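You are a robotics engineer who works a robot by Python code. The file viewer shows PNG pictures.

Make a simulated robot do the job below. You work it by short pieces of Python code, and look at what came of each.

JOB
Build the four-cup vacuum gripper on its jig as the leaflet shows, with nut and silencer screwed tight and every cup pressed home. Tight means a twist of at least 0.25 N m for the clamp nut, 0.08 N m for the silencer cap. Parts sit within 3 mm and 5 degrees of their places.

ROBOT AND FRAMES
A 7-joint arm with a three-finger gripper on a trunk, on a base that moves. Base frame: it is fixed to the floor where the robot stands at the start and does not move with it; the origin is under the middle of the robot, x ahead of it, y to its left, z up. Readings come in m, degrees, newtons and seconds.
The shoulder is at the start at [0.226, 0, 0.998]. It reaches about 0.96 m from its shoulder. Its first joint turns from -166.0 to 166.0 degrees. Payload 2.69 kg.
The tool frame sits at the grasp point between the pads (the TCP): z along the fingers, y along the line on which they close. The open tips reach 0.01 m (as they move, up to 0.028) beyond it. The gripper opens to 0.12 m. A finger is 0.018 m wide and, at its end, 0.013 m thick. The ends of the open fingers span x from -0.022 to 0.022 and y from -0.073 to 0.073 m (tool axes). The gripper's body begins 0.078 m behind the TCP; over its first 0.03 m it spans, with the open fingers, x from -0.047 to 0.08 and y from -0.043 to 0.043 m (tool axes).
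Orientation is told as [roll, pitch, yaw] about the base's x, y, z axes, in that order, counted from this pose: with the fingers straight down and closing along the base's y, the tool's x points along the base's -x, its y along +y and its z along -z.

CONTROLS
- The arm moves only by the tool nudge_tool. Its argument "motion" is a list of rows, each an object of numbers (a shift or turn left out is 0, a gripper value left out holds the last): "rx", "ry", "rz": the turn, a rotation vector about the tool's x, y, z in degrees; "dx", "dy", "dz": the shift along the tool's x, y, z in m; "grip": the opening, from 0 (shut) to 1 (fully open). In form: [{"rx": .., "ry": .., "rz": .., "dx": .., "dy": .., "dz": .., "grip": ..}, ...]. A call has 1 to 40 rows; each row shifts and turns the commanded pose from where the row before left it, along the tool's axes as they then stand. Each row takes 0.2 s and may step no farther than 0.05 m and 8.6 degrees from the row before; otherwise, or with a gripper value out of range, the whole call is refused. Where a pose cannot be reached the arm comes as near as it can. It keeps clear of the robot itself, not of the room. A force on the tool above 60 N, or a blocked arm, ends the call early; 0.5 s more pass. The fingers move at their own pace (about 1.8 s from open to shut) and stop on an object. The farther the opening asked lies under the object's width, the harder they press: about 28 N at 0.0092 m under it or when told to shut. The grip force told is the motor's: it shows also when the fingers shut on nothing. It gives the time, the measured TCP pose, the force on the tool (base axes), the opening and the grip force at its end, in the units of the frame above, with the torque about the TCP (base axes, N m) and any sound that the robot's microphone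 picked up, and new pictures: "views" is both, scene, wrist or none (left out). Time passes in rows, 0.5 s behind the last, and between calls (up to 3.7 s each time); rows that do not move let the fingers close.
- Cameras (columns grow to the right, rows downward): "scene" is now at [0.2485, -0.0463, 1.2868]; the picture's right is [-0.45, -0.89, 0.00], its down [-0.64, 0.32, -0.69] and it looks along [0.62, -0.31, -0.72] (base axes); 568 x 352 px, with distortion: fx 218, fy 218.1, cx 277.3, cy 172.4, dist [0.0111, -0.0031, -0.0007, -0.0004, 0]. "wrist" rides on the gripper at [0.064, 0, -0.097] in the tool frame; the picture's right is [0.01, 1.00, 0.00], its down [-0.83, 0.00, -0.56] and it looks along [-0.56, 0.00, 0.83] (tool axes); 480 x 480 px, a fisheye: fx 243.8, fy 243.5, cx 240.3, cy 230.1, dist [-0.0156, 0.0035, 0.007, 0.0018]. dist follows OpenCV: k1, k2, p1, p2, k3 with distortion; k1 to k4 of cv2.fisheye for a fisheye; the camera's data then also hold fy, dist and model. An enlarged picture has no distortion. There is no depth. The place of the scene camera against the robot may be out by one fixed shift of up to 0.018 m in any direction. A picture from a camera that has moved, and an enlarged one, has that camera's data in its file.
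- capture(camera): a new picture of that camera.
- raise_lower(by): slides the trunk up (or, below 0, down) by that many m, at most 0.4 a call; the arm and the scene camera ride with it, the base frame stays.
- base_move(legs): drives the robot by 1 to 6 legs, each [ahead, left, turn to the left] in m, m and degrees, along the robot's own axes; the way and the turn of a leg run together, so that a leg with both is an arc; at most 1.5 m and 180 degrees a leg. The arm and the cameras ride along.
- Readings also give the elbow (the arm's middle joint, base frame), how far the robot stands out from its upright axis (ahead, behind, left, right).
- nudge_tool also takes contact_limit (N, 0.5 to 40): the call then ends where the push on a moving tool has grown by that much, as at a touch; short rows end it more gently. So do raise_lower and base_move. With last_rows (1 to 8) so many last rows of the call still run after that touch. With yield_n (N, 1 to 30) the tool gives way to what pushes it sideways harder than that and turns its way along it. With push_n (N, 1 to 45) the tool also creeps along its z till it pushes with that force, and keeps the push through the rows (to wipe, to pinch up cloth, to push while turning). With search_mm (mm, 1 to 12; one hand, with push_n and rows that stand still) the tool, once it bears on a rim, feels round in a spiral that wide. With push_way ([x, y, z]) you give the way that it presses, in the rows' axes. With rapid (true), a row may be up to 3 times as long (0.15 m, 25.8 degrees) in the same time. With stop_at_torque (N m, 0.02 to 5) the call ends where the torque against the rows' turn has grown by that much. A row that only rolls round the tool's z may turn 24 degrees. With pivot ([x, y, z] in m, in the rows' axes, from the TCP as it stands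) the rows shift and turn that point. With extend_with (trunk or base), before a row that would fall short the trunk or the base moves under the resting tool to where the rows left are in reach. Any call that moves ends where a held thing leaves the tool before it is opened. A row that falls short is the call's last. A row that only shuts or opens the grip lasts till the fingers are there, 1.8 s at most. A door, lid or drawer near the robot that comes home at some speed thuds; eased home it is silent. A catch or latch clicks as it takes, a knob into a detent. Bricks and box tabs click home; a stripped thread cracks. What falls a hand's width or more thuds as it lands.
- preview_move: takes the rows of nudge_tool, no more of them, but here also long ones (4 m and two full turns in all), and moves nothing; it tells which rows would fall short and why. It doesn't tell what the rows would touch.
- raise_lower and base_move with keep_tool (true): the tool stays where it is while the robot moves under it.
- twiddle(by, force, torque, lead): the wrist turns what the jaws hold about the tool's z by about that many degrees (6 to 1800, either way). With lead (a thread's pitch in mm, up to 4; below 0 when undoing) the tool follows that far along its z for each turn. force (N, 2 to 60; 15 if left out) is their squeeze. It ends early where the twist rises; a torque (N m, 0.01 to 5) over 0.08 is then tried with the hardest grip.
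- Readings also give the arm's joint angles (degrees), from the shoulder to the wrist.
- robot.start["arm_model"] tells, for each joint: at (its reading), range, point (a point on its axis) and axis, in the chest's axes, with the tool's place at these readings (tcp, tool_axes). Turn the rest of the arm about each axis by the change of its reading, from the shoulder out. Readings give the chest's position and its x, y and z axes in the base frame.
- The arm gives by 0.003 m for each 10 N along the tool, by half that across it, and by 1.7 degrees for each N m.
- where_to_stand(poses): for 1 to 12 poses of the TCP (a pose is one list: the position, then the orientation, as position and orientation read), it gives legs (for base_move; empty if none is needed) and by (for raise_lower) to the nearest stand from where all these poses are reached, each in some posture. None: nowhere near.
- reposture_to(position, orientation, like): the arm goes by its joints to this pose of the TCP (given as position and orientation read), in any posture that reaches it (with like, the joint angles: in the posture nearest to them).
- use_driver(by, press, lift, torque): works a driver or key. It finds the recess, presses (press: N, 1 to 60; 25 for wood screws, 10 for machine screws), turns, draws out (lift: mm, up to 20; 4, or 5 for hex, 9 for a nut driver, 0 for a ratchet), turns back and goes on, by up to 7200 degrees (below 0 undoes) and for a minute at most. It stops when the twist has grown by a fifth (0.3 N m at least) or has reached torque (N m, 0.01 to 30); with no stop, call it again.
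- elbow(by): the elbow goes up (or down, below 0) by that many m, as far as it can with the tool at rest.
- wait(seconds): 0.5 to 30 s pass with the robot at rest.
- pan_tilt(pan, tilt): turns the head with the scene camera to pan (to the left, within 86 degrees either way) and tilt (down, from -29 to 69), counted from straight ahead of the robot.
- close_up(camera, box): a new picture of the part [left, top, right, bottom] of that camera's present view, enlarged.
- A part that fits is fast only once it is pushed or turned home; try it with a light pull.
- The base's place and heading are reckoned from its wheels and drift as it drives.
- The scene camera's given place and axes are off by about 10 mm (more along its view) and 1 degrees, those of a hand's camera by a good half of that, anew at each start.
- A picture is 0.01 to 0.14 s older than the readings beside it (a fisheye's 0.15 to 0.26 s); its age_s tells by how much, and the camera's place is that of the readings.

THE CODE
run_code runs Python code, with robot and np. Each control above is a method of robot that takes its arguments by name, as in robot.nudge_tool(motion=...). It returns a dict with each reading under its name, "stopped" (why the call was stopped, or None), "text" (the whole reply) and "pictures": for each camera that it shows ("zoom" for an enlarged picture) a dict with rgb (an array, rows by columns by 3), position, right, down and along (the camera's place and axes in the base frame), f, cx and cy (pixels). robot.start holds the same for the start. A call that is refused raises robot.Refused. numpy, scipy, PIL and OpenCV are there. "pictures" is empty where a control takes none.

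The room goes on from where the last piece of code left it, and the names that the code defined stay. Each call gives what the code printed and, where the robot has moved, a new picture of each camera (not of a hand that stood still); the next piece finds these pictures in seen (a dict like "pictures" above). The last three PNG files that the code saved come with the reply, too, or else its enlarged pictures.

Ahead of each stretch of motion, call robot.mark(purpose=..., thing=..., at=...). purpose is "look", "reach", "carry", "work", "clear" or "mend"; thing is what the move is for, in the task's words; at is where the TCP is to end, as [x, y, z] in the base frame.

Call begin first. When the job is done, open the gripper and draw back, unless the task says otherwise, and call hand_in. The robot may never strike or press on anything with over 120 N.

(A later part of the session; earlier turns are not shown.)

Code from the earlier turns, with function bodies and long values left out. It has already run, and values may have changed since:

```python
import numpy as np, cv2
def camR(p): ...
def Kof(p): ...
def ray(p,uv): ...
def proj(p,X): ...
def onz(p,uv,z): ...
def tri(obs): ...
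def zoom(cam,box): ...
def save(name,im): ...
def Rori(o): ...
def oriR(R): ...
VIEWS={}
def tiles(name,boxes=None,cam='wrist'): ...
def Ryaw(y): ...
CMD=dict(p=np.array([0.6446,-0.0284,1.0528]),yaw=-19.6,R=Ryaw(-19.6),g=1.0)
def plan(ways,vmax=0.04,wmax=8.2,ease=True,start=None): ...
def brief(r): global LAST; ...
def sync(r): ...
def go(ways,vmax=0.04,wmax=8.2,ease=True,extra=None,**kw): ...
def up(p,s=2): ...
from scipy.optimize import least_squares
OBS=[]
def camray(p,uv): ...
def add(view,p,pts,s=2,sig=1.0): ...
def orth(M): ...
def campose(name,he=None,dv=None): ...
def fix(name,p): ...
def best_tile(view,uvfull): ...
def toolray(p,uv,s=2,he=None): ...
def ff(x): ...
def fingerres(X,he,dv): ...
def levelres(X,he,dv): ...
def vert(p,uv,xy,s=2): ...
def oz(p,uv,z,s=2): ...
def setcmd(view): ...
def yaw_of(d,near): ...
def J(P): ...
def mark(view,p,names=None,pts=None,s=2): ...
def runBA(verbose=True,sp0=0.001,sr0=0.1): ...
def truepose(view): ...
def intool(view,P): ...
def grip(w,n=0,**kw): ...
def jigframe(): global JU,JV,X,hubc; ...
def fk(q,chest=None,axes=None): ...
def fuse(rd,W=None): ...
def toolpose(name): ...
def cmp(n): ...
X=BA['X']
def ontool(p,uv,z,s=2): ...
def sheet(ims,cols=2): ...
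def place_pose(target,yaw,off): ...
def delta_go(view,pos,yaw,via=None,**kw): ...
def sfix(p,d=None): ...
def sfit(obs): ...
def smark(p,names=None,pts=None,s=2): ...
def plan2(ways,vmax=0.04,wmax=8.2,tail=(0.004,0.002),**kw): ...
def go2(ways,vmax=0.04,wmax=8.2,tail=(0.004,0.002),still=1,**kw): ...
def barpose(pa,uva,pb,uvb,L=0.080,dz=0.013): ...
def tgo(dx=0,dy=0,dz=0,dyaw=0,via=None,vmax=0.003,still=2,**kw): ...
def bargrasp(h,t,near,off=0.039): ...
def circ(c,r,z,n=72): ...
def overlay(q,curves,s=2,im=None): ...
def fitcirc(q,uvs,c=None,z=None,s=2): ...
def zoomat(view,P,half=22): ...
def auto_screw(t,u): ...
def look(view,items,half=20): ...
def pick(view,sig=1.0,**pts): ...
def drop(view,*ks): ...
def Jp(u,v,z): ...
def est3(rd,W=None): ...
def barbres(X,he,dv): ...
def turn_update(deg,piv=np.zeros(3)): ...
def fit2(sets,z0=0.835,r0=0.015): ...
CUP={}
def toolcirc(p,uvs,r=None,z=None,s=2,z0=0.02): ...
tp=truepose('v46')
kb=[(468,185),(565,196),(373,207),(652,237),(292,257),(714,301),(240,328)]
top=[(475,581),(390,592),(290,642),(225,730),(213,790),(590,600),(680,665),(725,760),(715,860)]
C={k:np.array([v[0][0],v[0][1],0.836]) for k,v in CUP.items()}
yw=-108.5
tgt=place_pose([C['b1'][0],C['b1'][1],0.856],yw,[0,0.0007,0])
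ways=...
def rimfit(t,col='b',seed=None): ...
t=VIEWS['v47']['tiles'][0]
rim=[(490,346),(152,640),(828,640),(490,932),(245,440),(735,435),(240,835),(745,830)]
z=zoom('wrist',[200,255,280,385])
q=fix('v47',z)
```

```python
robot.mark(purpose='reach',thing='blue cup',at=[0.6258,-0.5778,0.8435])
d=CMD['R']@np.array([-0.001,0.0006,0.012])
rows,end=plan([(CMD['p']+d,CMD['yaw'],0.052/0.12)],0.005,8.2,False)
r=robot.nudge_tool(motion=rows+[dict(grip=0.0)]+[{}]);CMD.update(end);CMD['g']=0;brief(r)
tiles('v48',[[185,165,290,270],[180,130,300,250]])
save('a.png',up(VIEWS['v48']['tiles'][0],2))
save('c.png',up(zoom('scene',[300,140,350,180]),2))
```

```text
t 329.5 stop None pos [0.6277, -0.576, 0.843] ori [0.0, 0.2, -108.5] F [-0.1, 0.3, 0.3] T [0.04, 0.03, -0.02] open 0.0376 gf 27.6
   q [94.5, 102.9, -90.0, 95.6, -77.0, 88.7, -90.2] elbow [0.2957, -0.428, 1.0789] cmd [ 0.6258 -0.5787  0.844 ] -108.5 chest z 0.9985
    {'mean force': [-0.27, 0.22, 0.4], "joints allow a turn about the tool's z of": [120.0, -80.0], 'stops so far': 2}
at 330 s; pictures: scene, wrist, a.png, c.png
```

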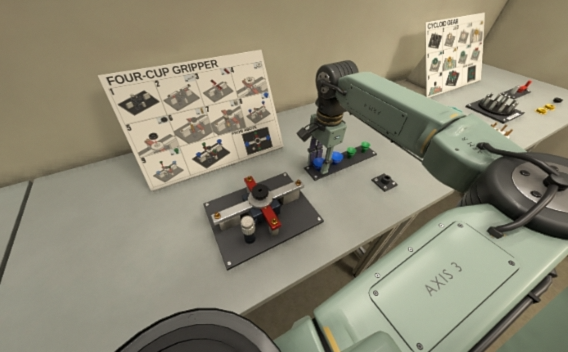

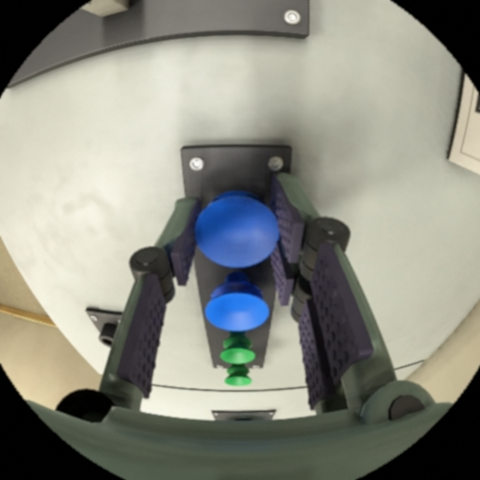

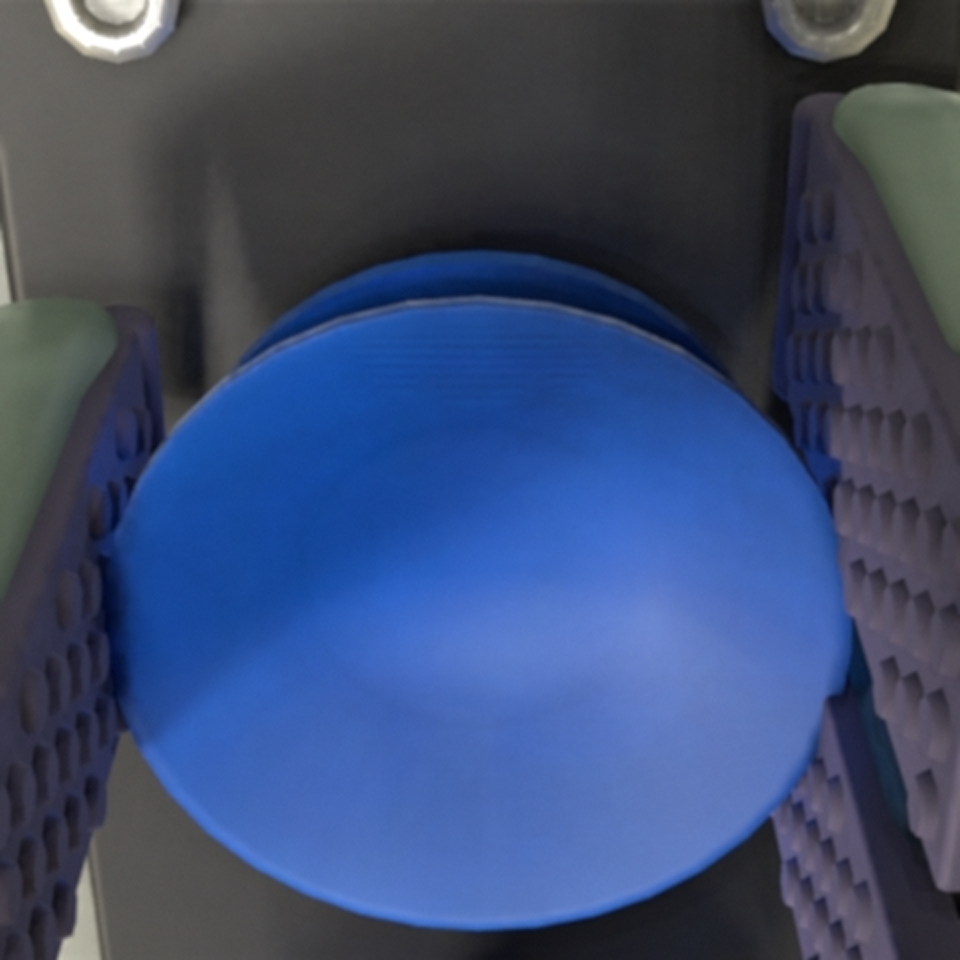

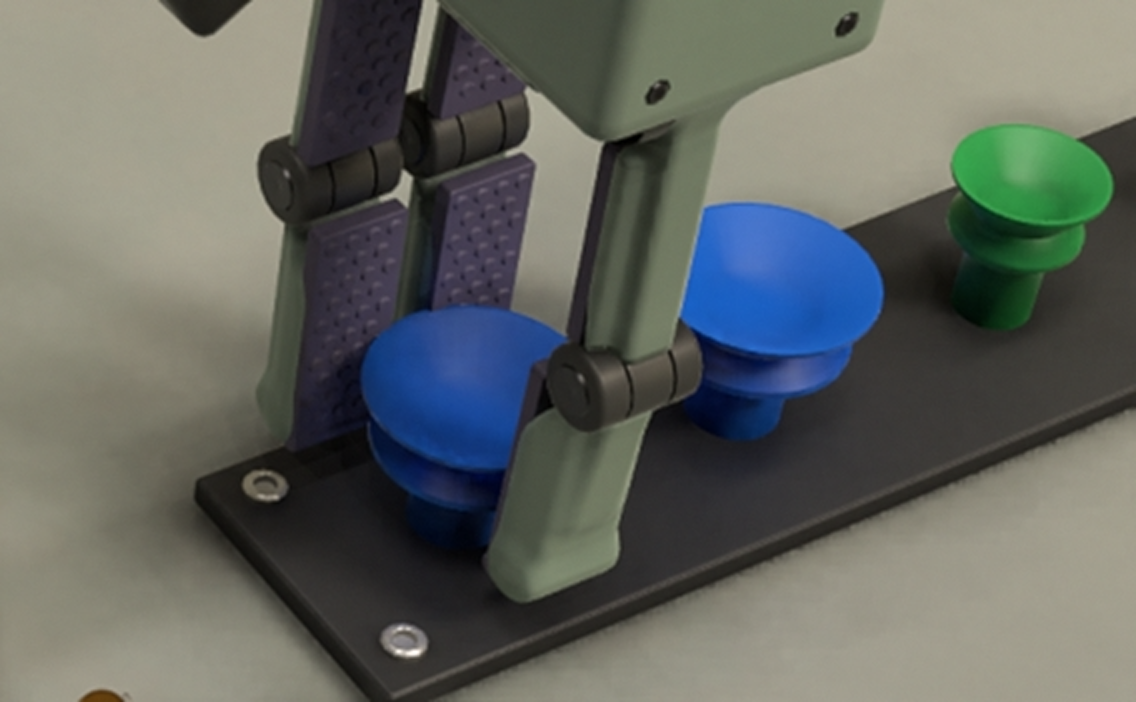

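```python
def ringres(t,uvs,c,a,r,s=2):
    out=[]
    for u in uvs:
        o,d=toolray(t,u,s);P=o+d*((c-o)@a)/(d@a);out.append(np.linalg.norm(P-c)-r)
    return out
def cupfit(t,rim,bel,r=0.020,rb=0.017,hb=0.013,free_tilt=True):
    def f(x):
        a=np.array([x[3],x[4],1.]);a/=np.linalg.norm(a)
        return ringres(t,rim,x[:3],a,r)+ringres(t,bel,x[:3]+a*hb,a,rb)+[x[3]*(1e-4 if free_tilt else 1),x[4]*(1e-4 if free_tilt else 1)]
    s=least_squares(f,[0,0,0.008,0,0],x_scale=[.001,.001,.001,.05,.05]);x=s.x
    a=np.array([x[3],x[4],1.]);a/=np.linalg.norm(a)
    print('rim',(x[:3]*1e3).round(2),'tilt',np.degrees(x[3:]).round(2),'bottom',((x[:3]+a*0.030)*1e3).round(2),'res',(np.abs(s.fun).max()*1e3).round(2));return x[:3],a
t=VIEWS['v47']['tiles'][0]
rim47=[(490,348),(151,640),(829,640),(490,933),(245,438),(735,435),(240,837),(745,831)]
bel47=[(490,307),(400,319),(580,321),(320,363),(660,365)]
for hb in (0.012,0.013,0.014): cupfit(t,rim47,bel47,hb=hb)
t=VIEWS['v48']['tiles'][0]
rim48=[(480,303),(485,929),(851,635),(230,383),(735,392),(215,840),(700,872),(130,728),(820,490),(145,470)]
bel48=[(485,250),(300,308),(680,325),(390,263),(580,268)]
for hb in (0.012,0.013,0.014): cupfit(t,rim48,bel48,hb=hb)
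```

```text
rim [-0.04  1.4  18.37] tilt [ 1.08 -0.52] bottom [ 0.52  1.13 48.37] res 0.31
rim [-0.55  1.4  19.17] tilt [ 0.09 -0.5 ] bottom [-0.5   1.14 49.16] res 0.17
rim [-1.   1.4 19.9] tilt [-0.95 -0.49] bottom [-1.5   1.15 49.9 ] res 0.09
rim [-0.2   0.7   6.22] tilt [0.57 0.75] bottom [ 0.1   1.09 36.21] res 0.33
rim [-0.76  0.71  7.03] tilt [-0.48  0.51] bottom [-1.01  0.98 37.02] res 0.18
rim [-1.27  0.73  7.79] tilt [-1.6  0.3] bottom [-2.11  0.88 37.78] res 0.19
at 330 s; pictures: none, as the robot has not moved
```

```python
off=np.array([-0.0007,0.0009,0]);B=X['barbL']
tgt=place_pose([B[0],B[1],0.916],yw,off)
robot.mark(purpose='carry',thing='blue cup',at=[round(tgt[0],4),round(tgt[1],4),0.902])
p0=CMD['p'].copy()
ways=[(p0+[0,0,0.045],yw,None),((0.636,-0.51,0.945),yw,None),((0.665,-0.30,0.95),yw,None),((tgt[0],tgt[1],0.94),yw,None),(tgt,yw,None)]
r=go2(ways,vmax=0.034,still=2)
tiles('v49',[[185,165,290,270],[180,130,300,250]])
save('a.png',up(VIEWS['v49']['tiles'][0],2))
save('b.png',look('v49',dict(scFL=None,scFR=None,scBL=None,scBR=None,barbF=None,barbB=None,barbR=None)))
save('c.png',up(zoom('scene',[195,190,245,230]),2))
```

```text
t 333.2 stop None pos [0.6727, -0.2484, 0.9154] ori [0.1, 0.2, -108.5] F [-0.5, 0.5, -0.1] T [-0.03, 0.01, -0.02] open 0.0376 gf 28.1
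   q [84.6, 109.4, -68.9, 134.8, -61.5, 90.2, -37.1] elbow [0.3577, -0.4251, 1.1297] cmd [ 0.671  -0.2494  0.916 ] -108.5 chest z 0.9987
    {'mean force': [-0.08, 0.18, -0.21], "joints allow a turn about the tool's z of": [10.0, -140.0], 'stops so far': 2}
scFL [160. 160.]; scFR [480. 160.]; scBL [800. 160.]; scBR [160. 480.]; barbF [480. 480.]; barbB [800. 480.]; barbR [160. 800.];
at 333 s; pictures: scene, wrist, a.png, b.png, c.png
```

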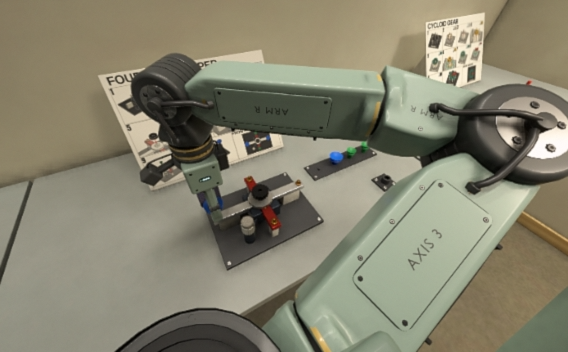

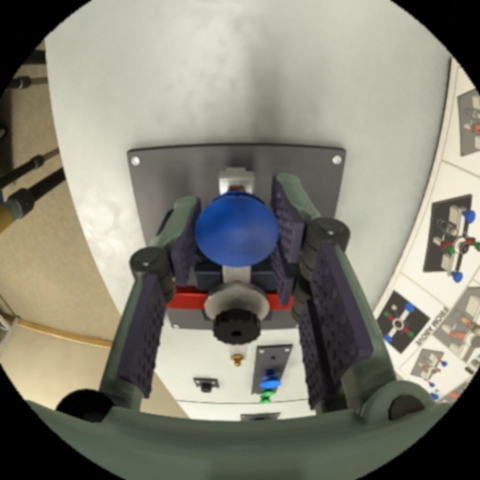

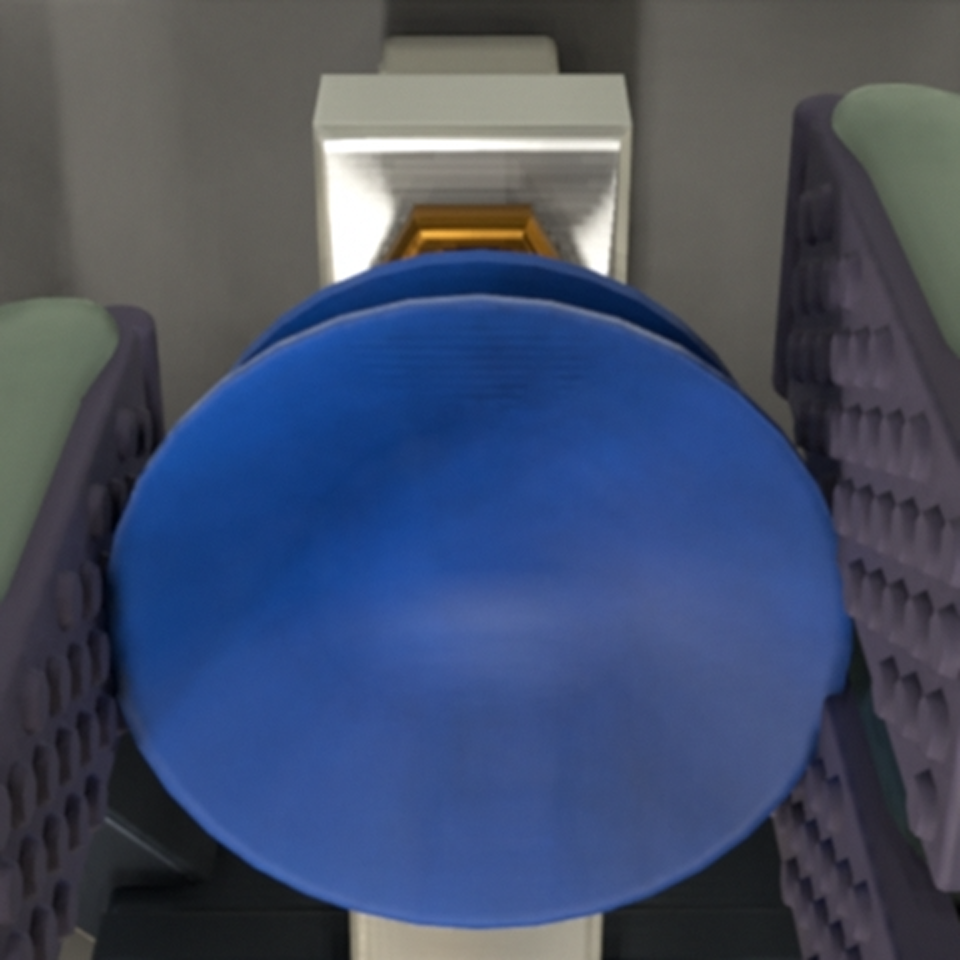

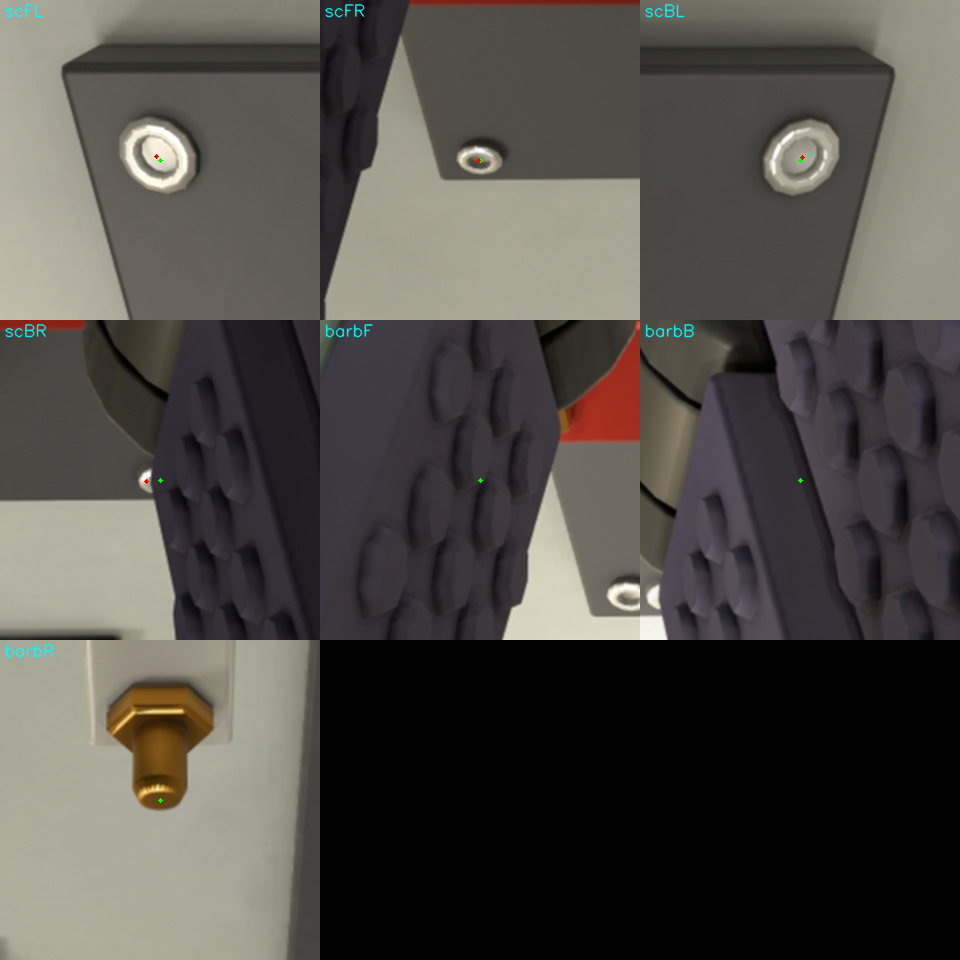

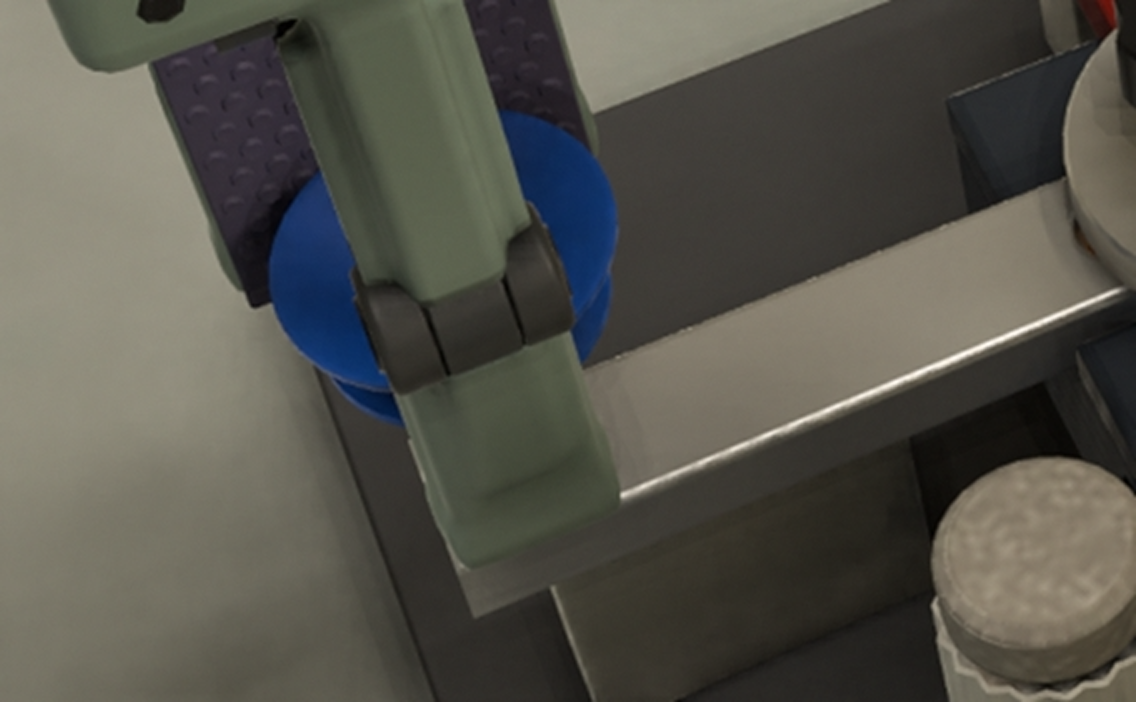

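```python
OBS[:]=[o for o in OBS if not(o[0]=='v49' and o[1]=='scBR')]
pick('v49',barbR=(160,800),scFL=(159,155),scBL=(801,157))
runBA(['barbL'],sp0=0.0006,sr0=0.07);jigframe()
tp=truepose('v49');print('barb in tool',intool('v49',X['barbL']),tp[0],oriR(tp[1]))
t=VIEWS['v49']['tiles'][0]
zz=tp[0][2]-0.861
a,b=ontool(t,(414,205),zz),ontool(t,(532,205),zz);print('hex base corners',a,b,(a+b)/2,np.linalg.norm(a-b))
a,b=ontool(t,(313,125),zz+0.0007),ontool(t,(633,125),zz+0.0007);print('arm end',a,b,(a+b)/2)
print(robot.start['text'] if 'text' in robot.start else '')
```

```text
rms 0.54 he mm [-1.46  1.16  9.9 ] +- [0.15 0.14 0.5 ] deg [-0.421  0.66   0.005] +- [0.024 0.024 0.044]
  v41 [-0.38  0.24 -0.21] [0.035 0.034 0.002]
  v42 [-0.24  0.29 -0.02] [-0.024 -0.004 -0.019]
  v43 [ 0.12 -0.06  0.17] [-0.001 -0.009 -0.205]
  v44 [ 0.19 -0.01 -0.08] [ 0.004 -0.069  0.016]
  v45 [-0.14  0.01 -0.52] [-0.076 -0.044  0.038]
  v46 [ 0.12  0.36 -0.04] [0.039 0.012 0.038]
  v47 [-0.19  0.63 -0.19] [-0.012 -0.012  0.007]
  v49 [-0.2  -0.41 -0.11] [ 0.016 -0.031  0.02 ]
  outliers [('v32', 'barbR', [-3.9, 1.7])]
   barbL [ 0.6717 -0.2503  0.8742] [0.2 0.2 0.5]
barb in tool [-0.0011  0.0003  0.0404] [ 0.6716 -0.2493  0.9146] [   0.0489    0.2479 -108.5279]
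hex base corners [ 0.0049 -0.0039  0.0536] [0.0049 0.0044 0.0536] [0.0049 0.0002 0.0536] 0.008294309209541259
arm end [ 0.0105 -0.0108  0.0543] [0.0105 0.0113 0.0543] [0.0105 0.0003 0.0543]
clock: 0.0
position: [0.4774, 0.1416, 1.0521]
orientation: [0.0, 0.0, 0.0]
ft_force: [-0.6, 0.0, -0.3]
ft_torque: [-0.02, 0.0, -0.03]
opening: 0.12
grip_force: 0.1
joint angles: [35.9, 106.3, -46.9, 122.4, -50.0, 113.8, -78.3]
elbow: [0.5142, -0.1754, 1.1237]
trunk travel left (down, up): [-0.575, 0.038]
robot x, y, heading: [0.0011, 0.0036, 0.1]
stands out: [0.587, 0.306, 0.306, 0.306]
chest position: [0.1253, -0.0003, 0.9975]
chest axes: [[1.0, 0.0, 0.0], [0.0, 1.0, 0.0], [0.0, 0.0, 1.0]]
head pan, tilt: [-26.6, 46.0]
at 333 s; pictures: none, as the robot has not moved
```

```python
robot.mark(purpose='work',thing='blue cup',at=[0.671,-0.2497,0.901])
r=tgo(dx=-0.0004,dy=-0.0006,dz=0.019,via=0.08,vmax=0.002,still=2,contact_limit=25)
print(r['text'].split('stops so far')[1])
tiles('v50',[[185,165,290,270],[180,130,300,250]])
save('a.png',up(VIEWS['v50']['tiles'][0],2))
save('b.png',look('v50',dict(scFL=None,scFR=None,scBL=None,barbR=None)))
```

```text
t 335.8 stop None pos [0.6715, -0.2501, 0.9031] ori [0.2, 0.1, -108.5] F [1.2, -3.0, 16.0] T [-0.05, 0.09, 0.04] open 0.0376 gf 27.9
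   q [84.5, 108.8, -70.5, 135.8, -63.2, 89.2, -36.7] elbow [0.358, -0.4291, 1.1297] cmd [ 0.6703 -0.2496  0.897 ] -108.5 chest z 1.0003
    {'mean force': [1.13, -1.81, 15.87], "joints allow a turn about the tool's z of": [20.0, -140.0], 'heard': 'snap', 'stops so far': 2}
   fused [ 0.6717 -0.2494  0.9038]
: 2
scFL [160. 160.]; scFR [480. 160.]; scBL [800. 160.]; barbR [160. 480.];
at 336 s; pictures: scene, wrist, a.png, b.png
```

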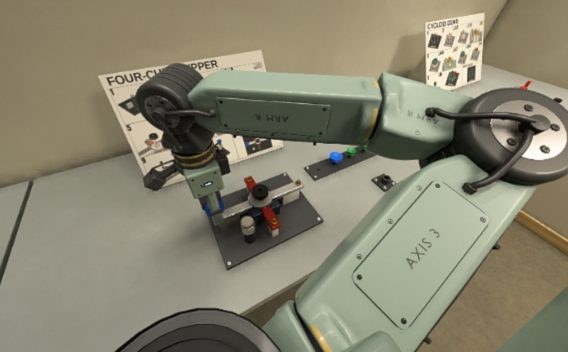

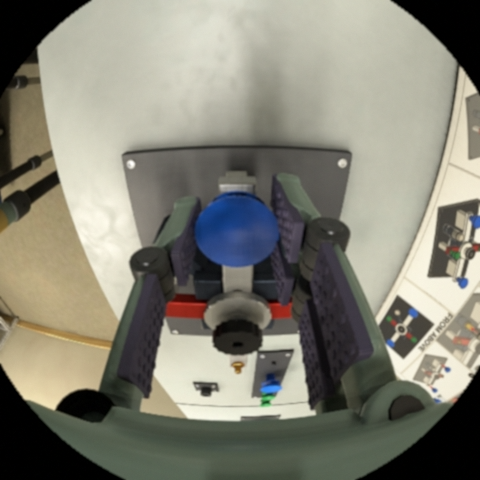

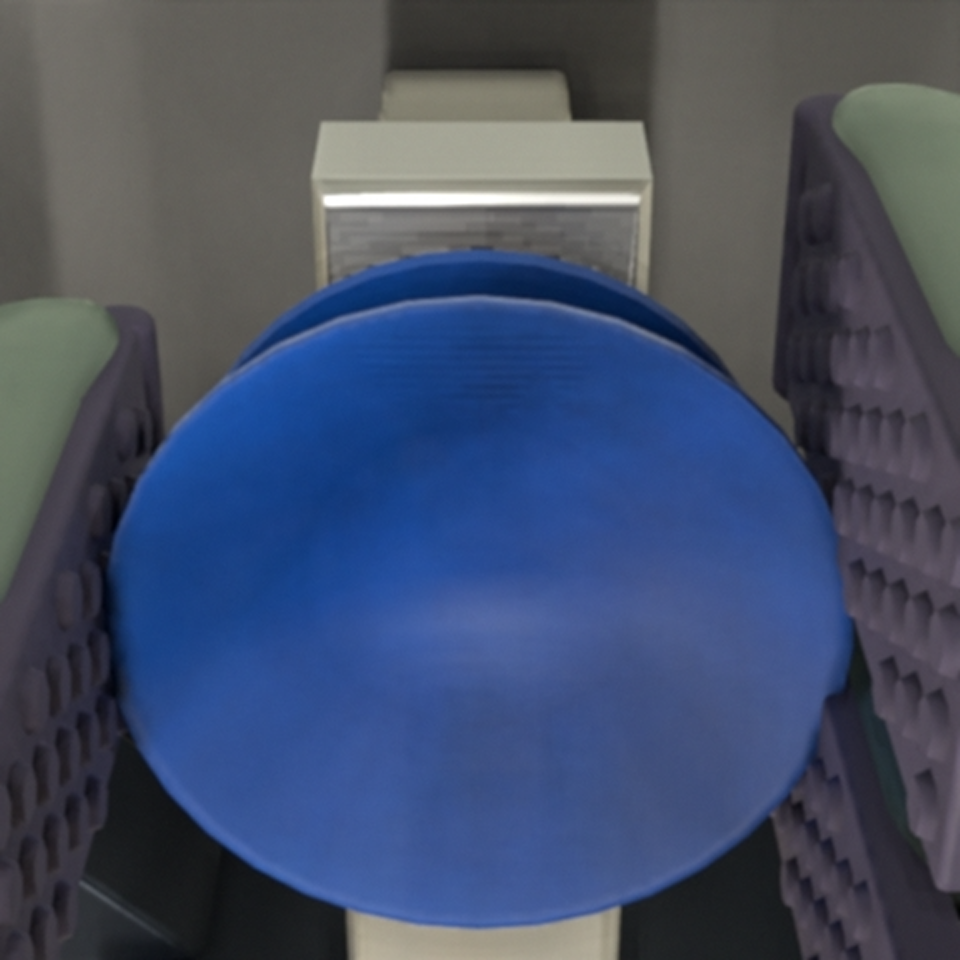

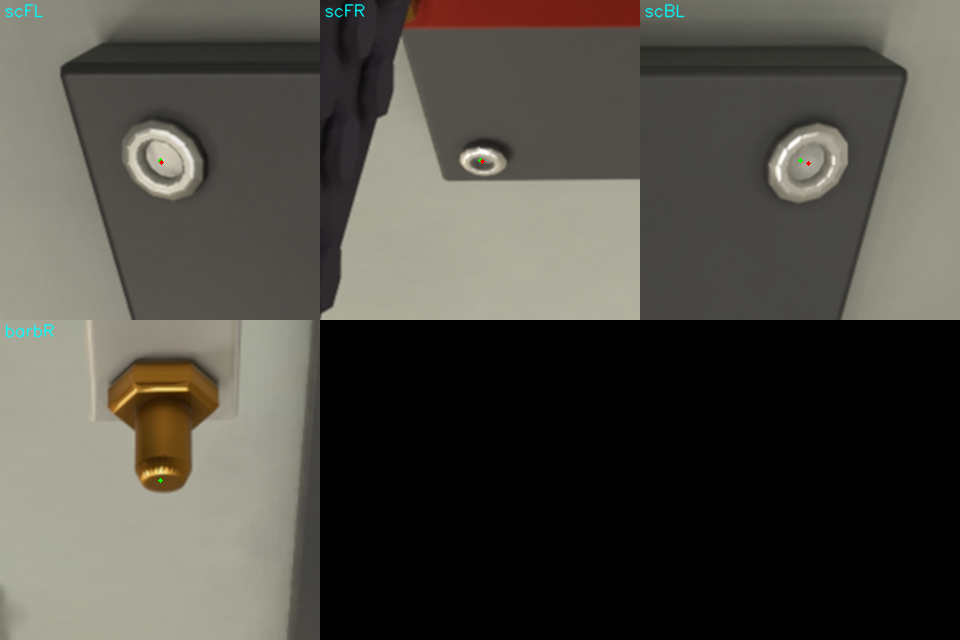

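```python
pick('v50',barbR=(163,481),scFL=(163,160),scBL=(807,163))
runBA([],sp0=0.0006,sr0=0.07);jigframe()
tp=truepose('v50');print('barb in tool',intool('v50',X['barbL']),tp[0])
t=VIEWS['v50']['tiles'][0]
def armz(t,a,b,w=0.0221):
    f=lambda z: np.linalg.norm(ontool(t,a,z)-ontool(t,b,z))-w
    from scipy.optimize import brentq
    z=brentq(f,0.01,0.09);return z,(ontool(t,a,z)+ontool(t,b,z))/2
print(armz(t,(311,181),(653,179)))
robot.mark(purpose='work',thing='blue cup',at=[0.671,-0.2497,0.903])
r=tgo(dz=0.0035,vmax=0.002,still=2)
tiles('v51',[[185,165,290,270]]);save('a.png',up(VIEWS['v51']['tiles'][0],2))
r=tgo(dz=-0.0115,vmax=0.003,still=2)
tiles('v52',[[185,165,290,270]]);save('b.png',up(VIEWS['v52']['tiles'][0],2))
```

```text
rms 0.54 he mm [-1.46  1.15  9.9 ] +- [0.14 0.14 0.5 ] deg [-0.422  0.657  0.006] +- [0.024 0.024 0.044]
  v42 [-0.23  0.3  -0.01] [-0.024 -0.003 -0.02 ]
  v43 [ 0.14 -0.06  0.2 ] [-0.001 -0.01  -0.212]
  v44 [ 0.21 -0.01 -0.07] [ 0.008 -0.071  0.013]
  v45 [-0.11 -0.02 -0.51] [-0.074 -0.043  0.037]
  v46 [ 0.13  0.37 -0.03] [0.039 0.012 0.036]
  v47 [-0.18  0.61 -0.18] [-0.011 -0.012  0.007]
  v49 [-0.17 -0.43 -0.1 ] [ 0.021 -0.032  0.017]
  v50 [-0.43  0.22 -0.32] [-0.023  0.008  0.038]
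  outliers [('v32', 'barbR', [-3.9, 1.8])]
barb in tool [-0.0006  0.0009  0.0294] [ 0.6709 -0.2495  0.9036]
(0.04308548304229809, array([0.011 , 0.0009, 0.0431]))
t 336.7 stop None pos [0.6721, -0.2513, 0.9034] ori [0.5, 0.0, -108.6] F [1.1, -2.7, 22.7] T [-0.07, -0.02, -0.06] open 0.0376 gf 28.3
   q [84.6, 108.7, -70.6, 136.0, -63.6, 89.0, -36.6] elbow [0.3576, -0.4303, 1.125] cmd [ 0.6703 -0.2496  0.8935] -108.5 chest z 1.0003
    {'mean force': [0.93, -2.61, 22.35], "joints allow a turn about the tool's z of": [20.0, -140.0], 'stops so far': 2}
   fused [ 0.6721 -0.2501  0.9031]
t 338.0 stop None pos [0.671, -0.2494, 0.9065] ori [0.1, 0.0, -108.4] F [0.2, -3.2, -1.3] T [-0.08, -0.03, 0.0] open 0.0376 gf 28.2
   q [84.5, 109.0, -70.0, 135.6, -62.7, 89.5, -36.7] elbow [0.3594, -0.4283, 1.1286] cmd [ 0.6703 -0.2496  0.905 ] -108.5 chest z 0.9999
    {'mean force': [-0.31, -2.53, -1.3], "joints allow a turn about the tool's z of": [20.0, -140.0], 'heard': 'pop', 'stops so far': 2}
   fused [ 0.6714 -0.2489  0.9069]
at 338 s; pictures: scene, wrist, a.png, b.png
```

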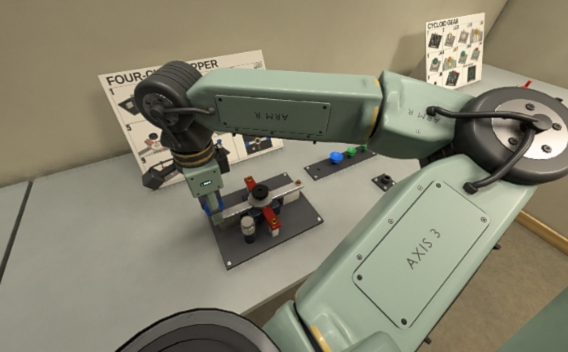

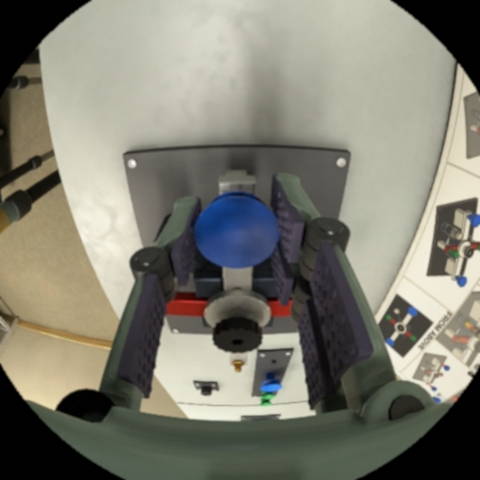

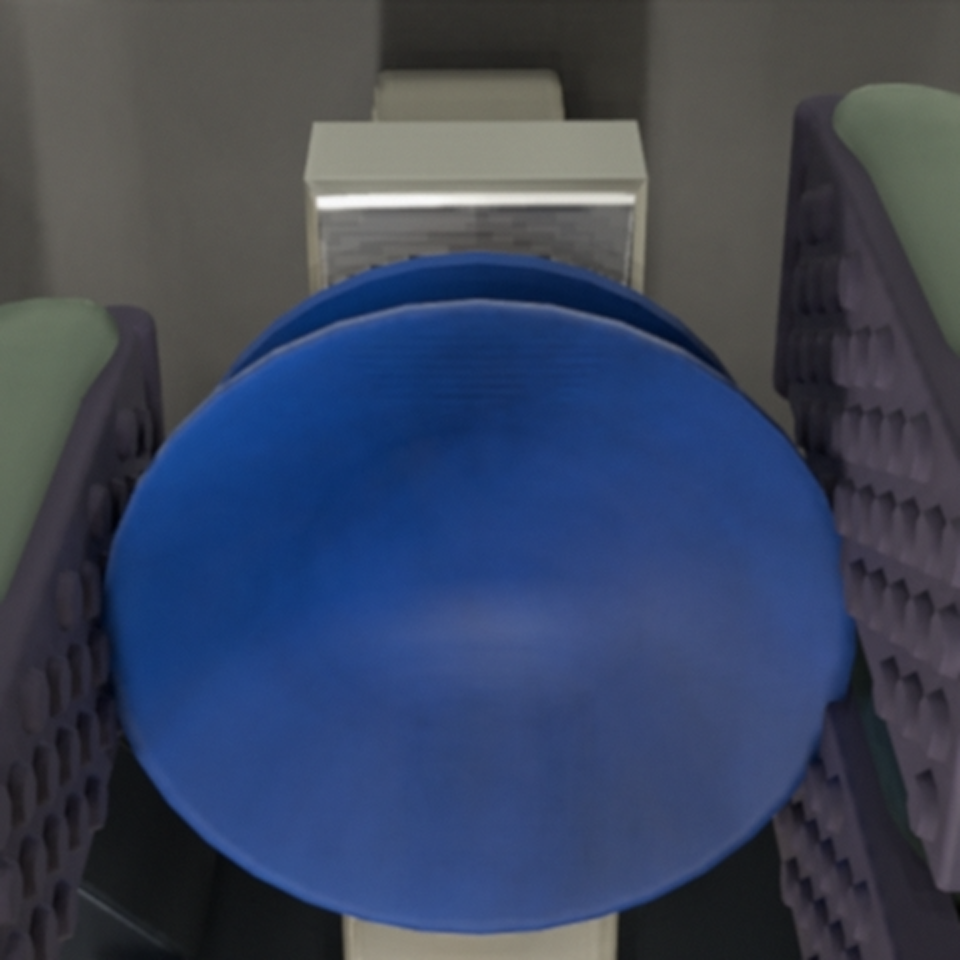

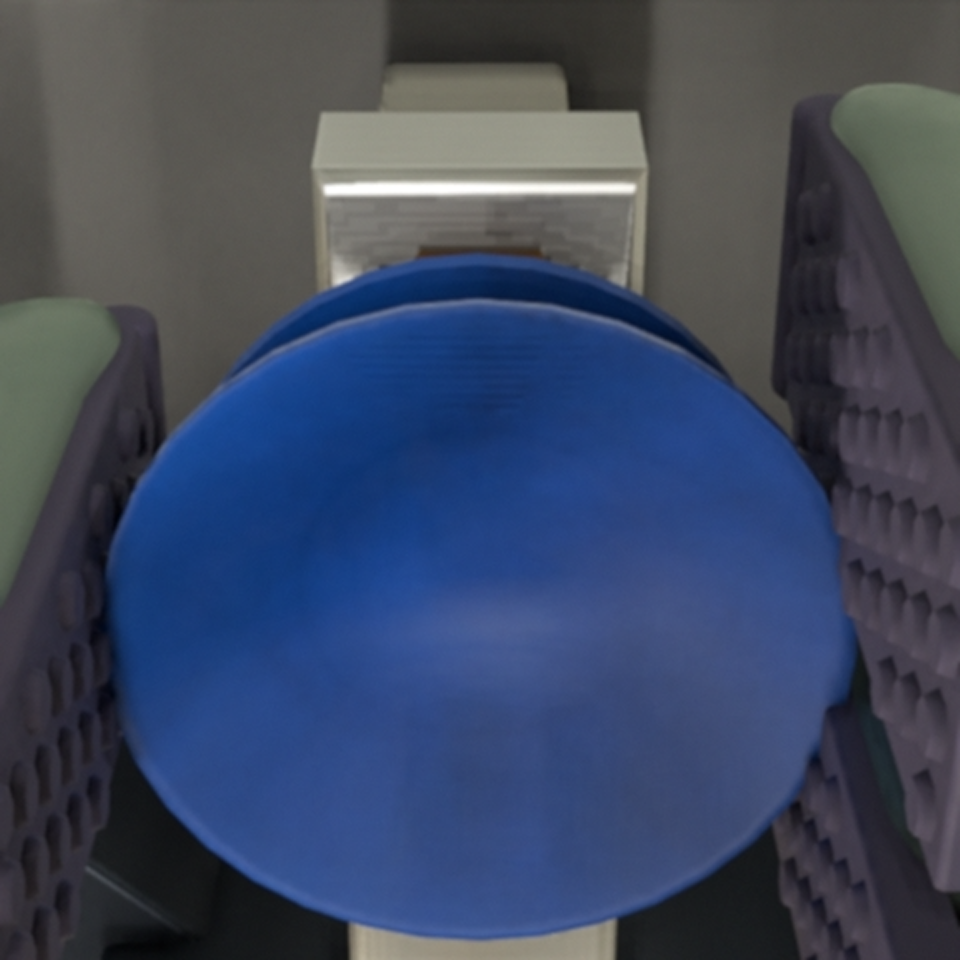

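```python
robot.mark(purpose='mend',thing='blue cup',at=[0.671,-0.2497,0.903])
r=tgo(dz=0.0095,vmax=0.002,still=2,contact_limit=28)
tiles('v53',[[185,165,290,270]]);t=VIEWS['v53']['tiles'][0];save('a.png',up(t,2))
```

```text
t 339.6 stop None pos [0.6713, -0.2498, 0.9028] ori [0.3, 0.1, -108.5] F [0.4, -4.1, 15.3] T [-0.1, -0.05, 0.03] open 0.0376 gf 27.6
   q [84.6, 108.6, -70.6, 136.0, -63.6, 89.1, -36.7] elbow [0.3555, -0.4298, 1.1238] cmd [ 0.6703 -0.2496  0.8955] -108.5 chest z 0.9987
    {'mean force': [0.52, -4.04, 16.17], "joints allow a turn about the tool's z of": [20.0, -140.0], 'heard': 'snap', 'stops so far': 2}
   fused [ 0.6717 -0.2497  0.9018]
at 340 s; pictures: scene, wrist, a.png
```

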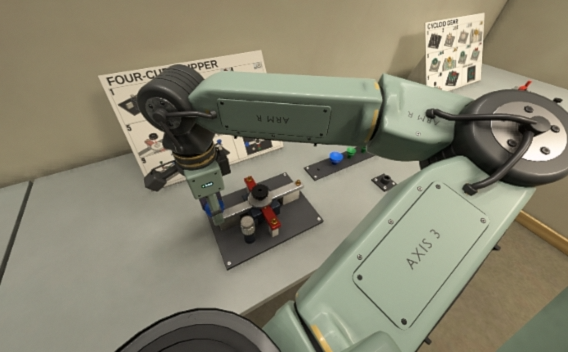

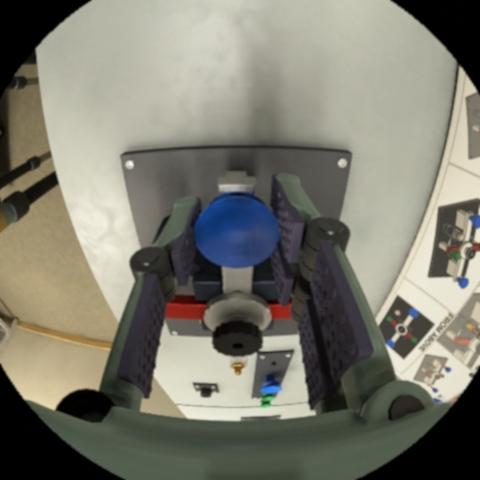

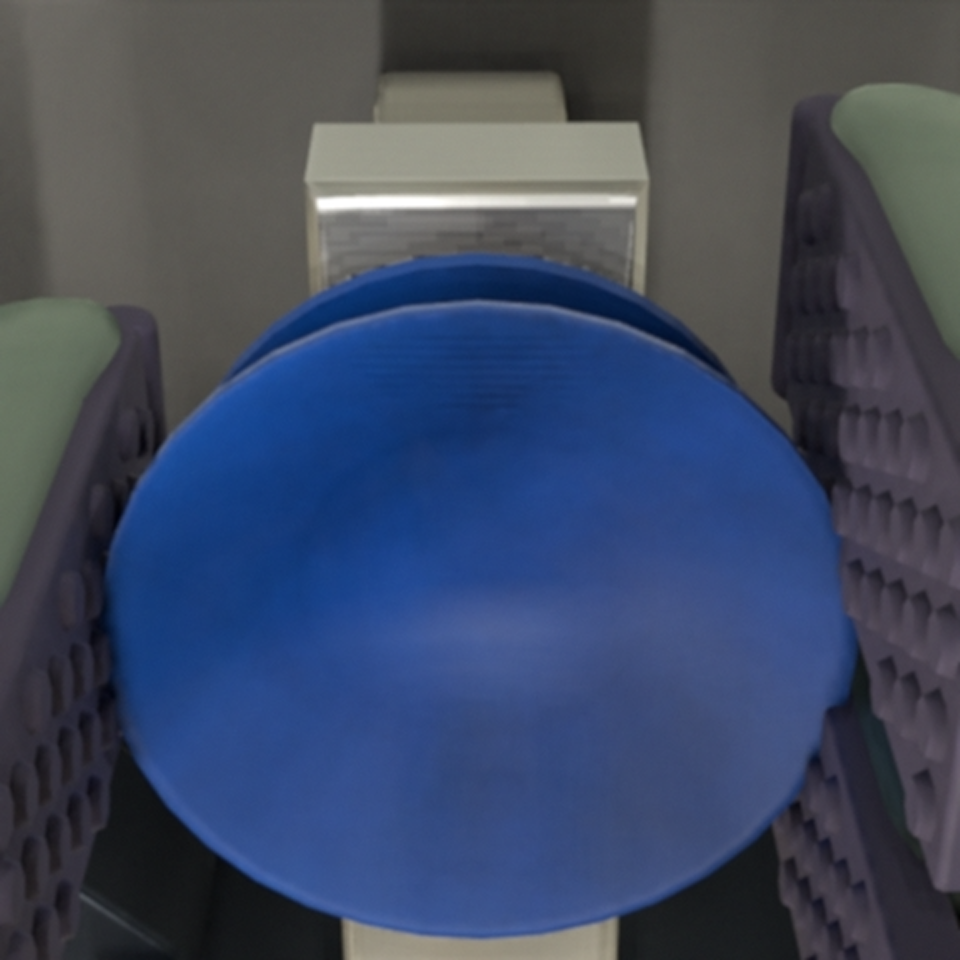

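```python
robot.mark(purpose='clear',thing='blue cup',at=[0.671,-0.2497,0.94])
r=robot.nudge_tool(motion=[dict(dz=-0.002,grip=0.056/0.12),{}]);CMD['p'][2]+=0.002;CMD['g']=0.056/0.12;brief(r)
assert r['opening']>0.05
tiles('v54',[[185,165,290,270]]);t=VIEWS['v54']['tiles'][0];save('a.png',up(t,2))
tgt=place_pose([C['b2'][0],C['b2'][1],0.8437],yw,[0,0.0007,0])
robot.mark(purpose='reach',thing='blue cup',at=tgt.round(4).tolist())
p0=CMD['p'].copy()
ways=[((p0[0],p0[1],0.945),yw,None),((0.66,-0.32,0.95),yw,0.058/0.12),((0.62,-0.56,0.935),yw,None),((tgt[0],tgt[1],0.90),yw,None),(tgt,yw,None)]
r=go2(ways,vmax=0.036,still=2)
tiles('v55',[[185,165,290,270],[180,130,300,250]])
t=VIEWS['v55']['tiles'][0];q=fix('v55',t)
save('b.png',overlay(q,[circ(C['b2'],0.020,0.836)],s=2));print(intool('v55',C['b2']))
save('c.png',up(zoom('scene',[195,185,245,225]),2))
```

```text
t 340.3 stop None pos [0.6719, -0.2504, 0.8988] ori [0.0, 0.1, -108.5] F [0.1, 0.3, 0.5] T [-0.02, 0.01, 0.01] open 0.0567 gf 0.1
   q [84.4, 108.6, -71.3, 136.2, -63.9, 88.9, -36.5] elbow [0.3578, -0.4304, 1.125] cmd [ 0.6703 -0.2496  0.8975] -108.5 chest z 0.9984
    {"joints allow a turn about the tool's z of": [20.0, -140.0], 'stops so far': 2}
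t 344.3 stop None pos [0.6082, -0.6319, 0.8455] ori [0.0, 0.1, -108.5] F [0.2, 0.2, 0.1] T [-0.01, 0.01, -0.02] open 0.0583 gf 0.0
   q [92.8, 96.7, -85.4, 84.8, -83.8, 95.2, -98.5] elbow [0.3036, -0.4386, 1.0438] cmd [ 0.6067 -0.6334  0.8437] -108.5 chest z 0.9976
    {'mean force': [-0.44, -0.27, -0.29], "joints allow a turn about the tool's z of": [270.0, -70.0], 'stops so far': 2}
[-0.0009  0.001   0.0081]
at 344 s; pictures: scene, wrist, a.png, b.png, c.png
```

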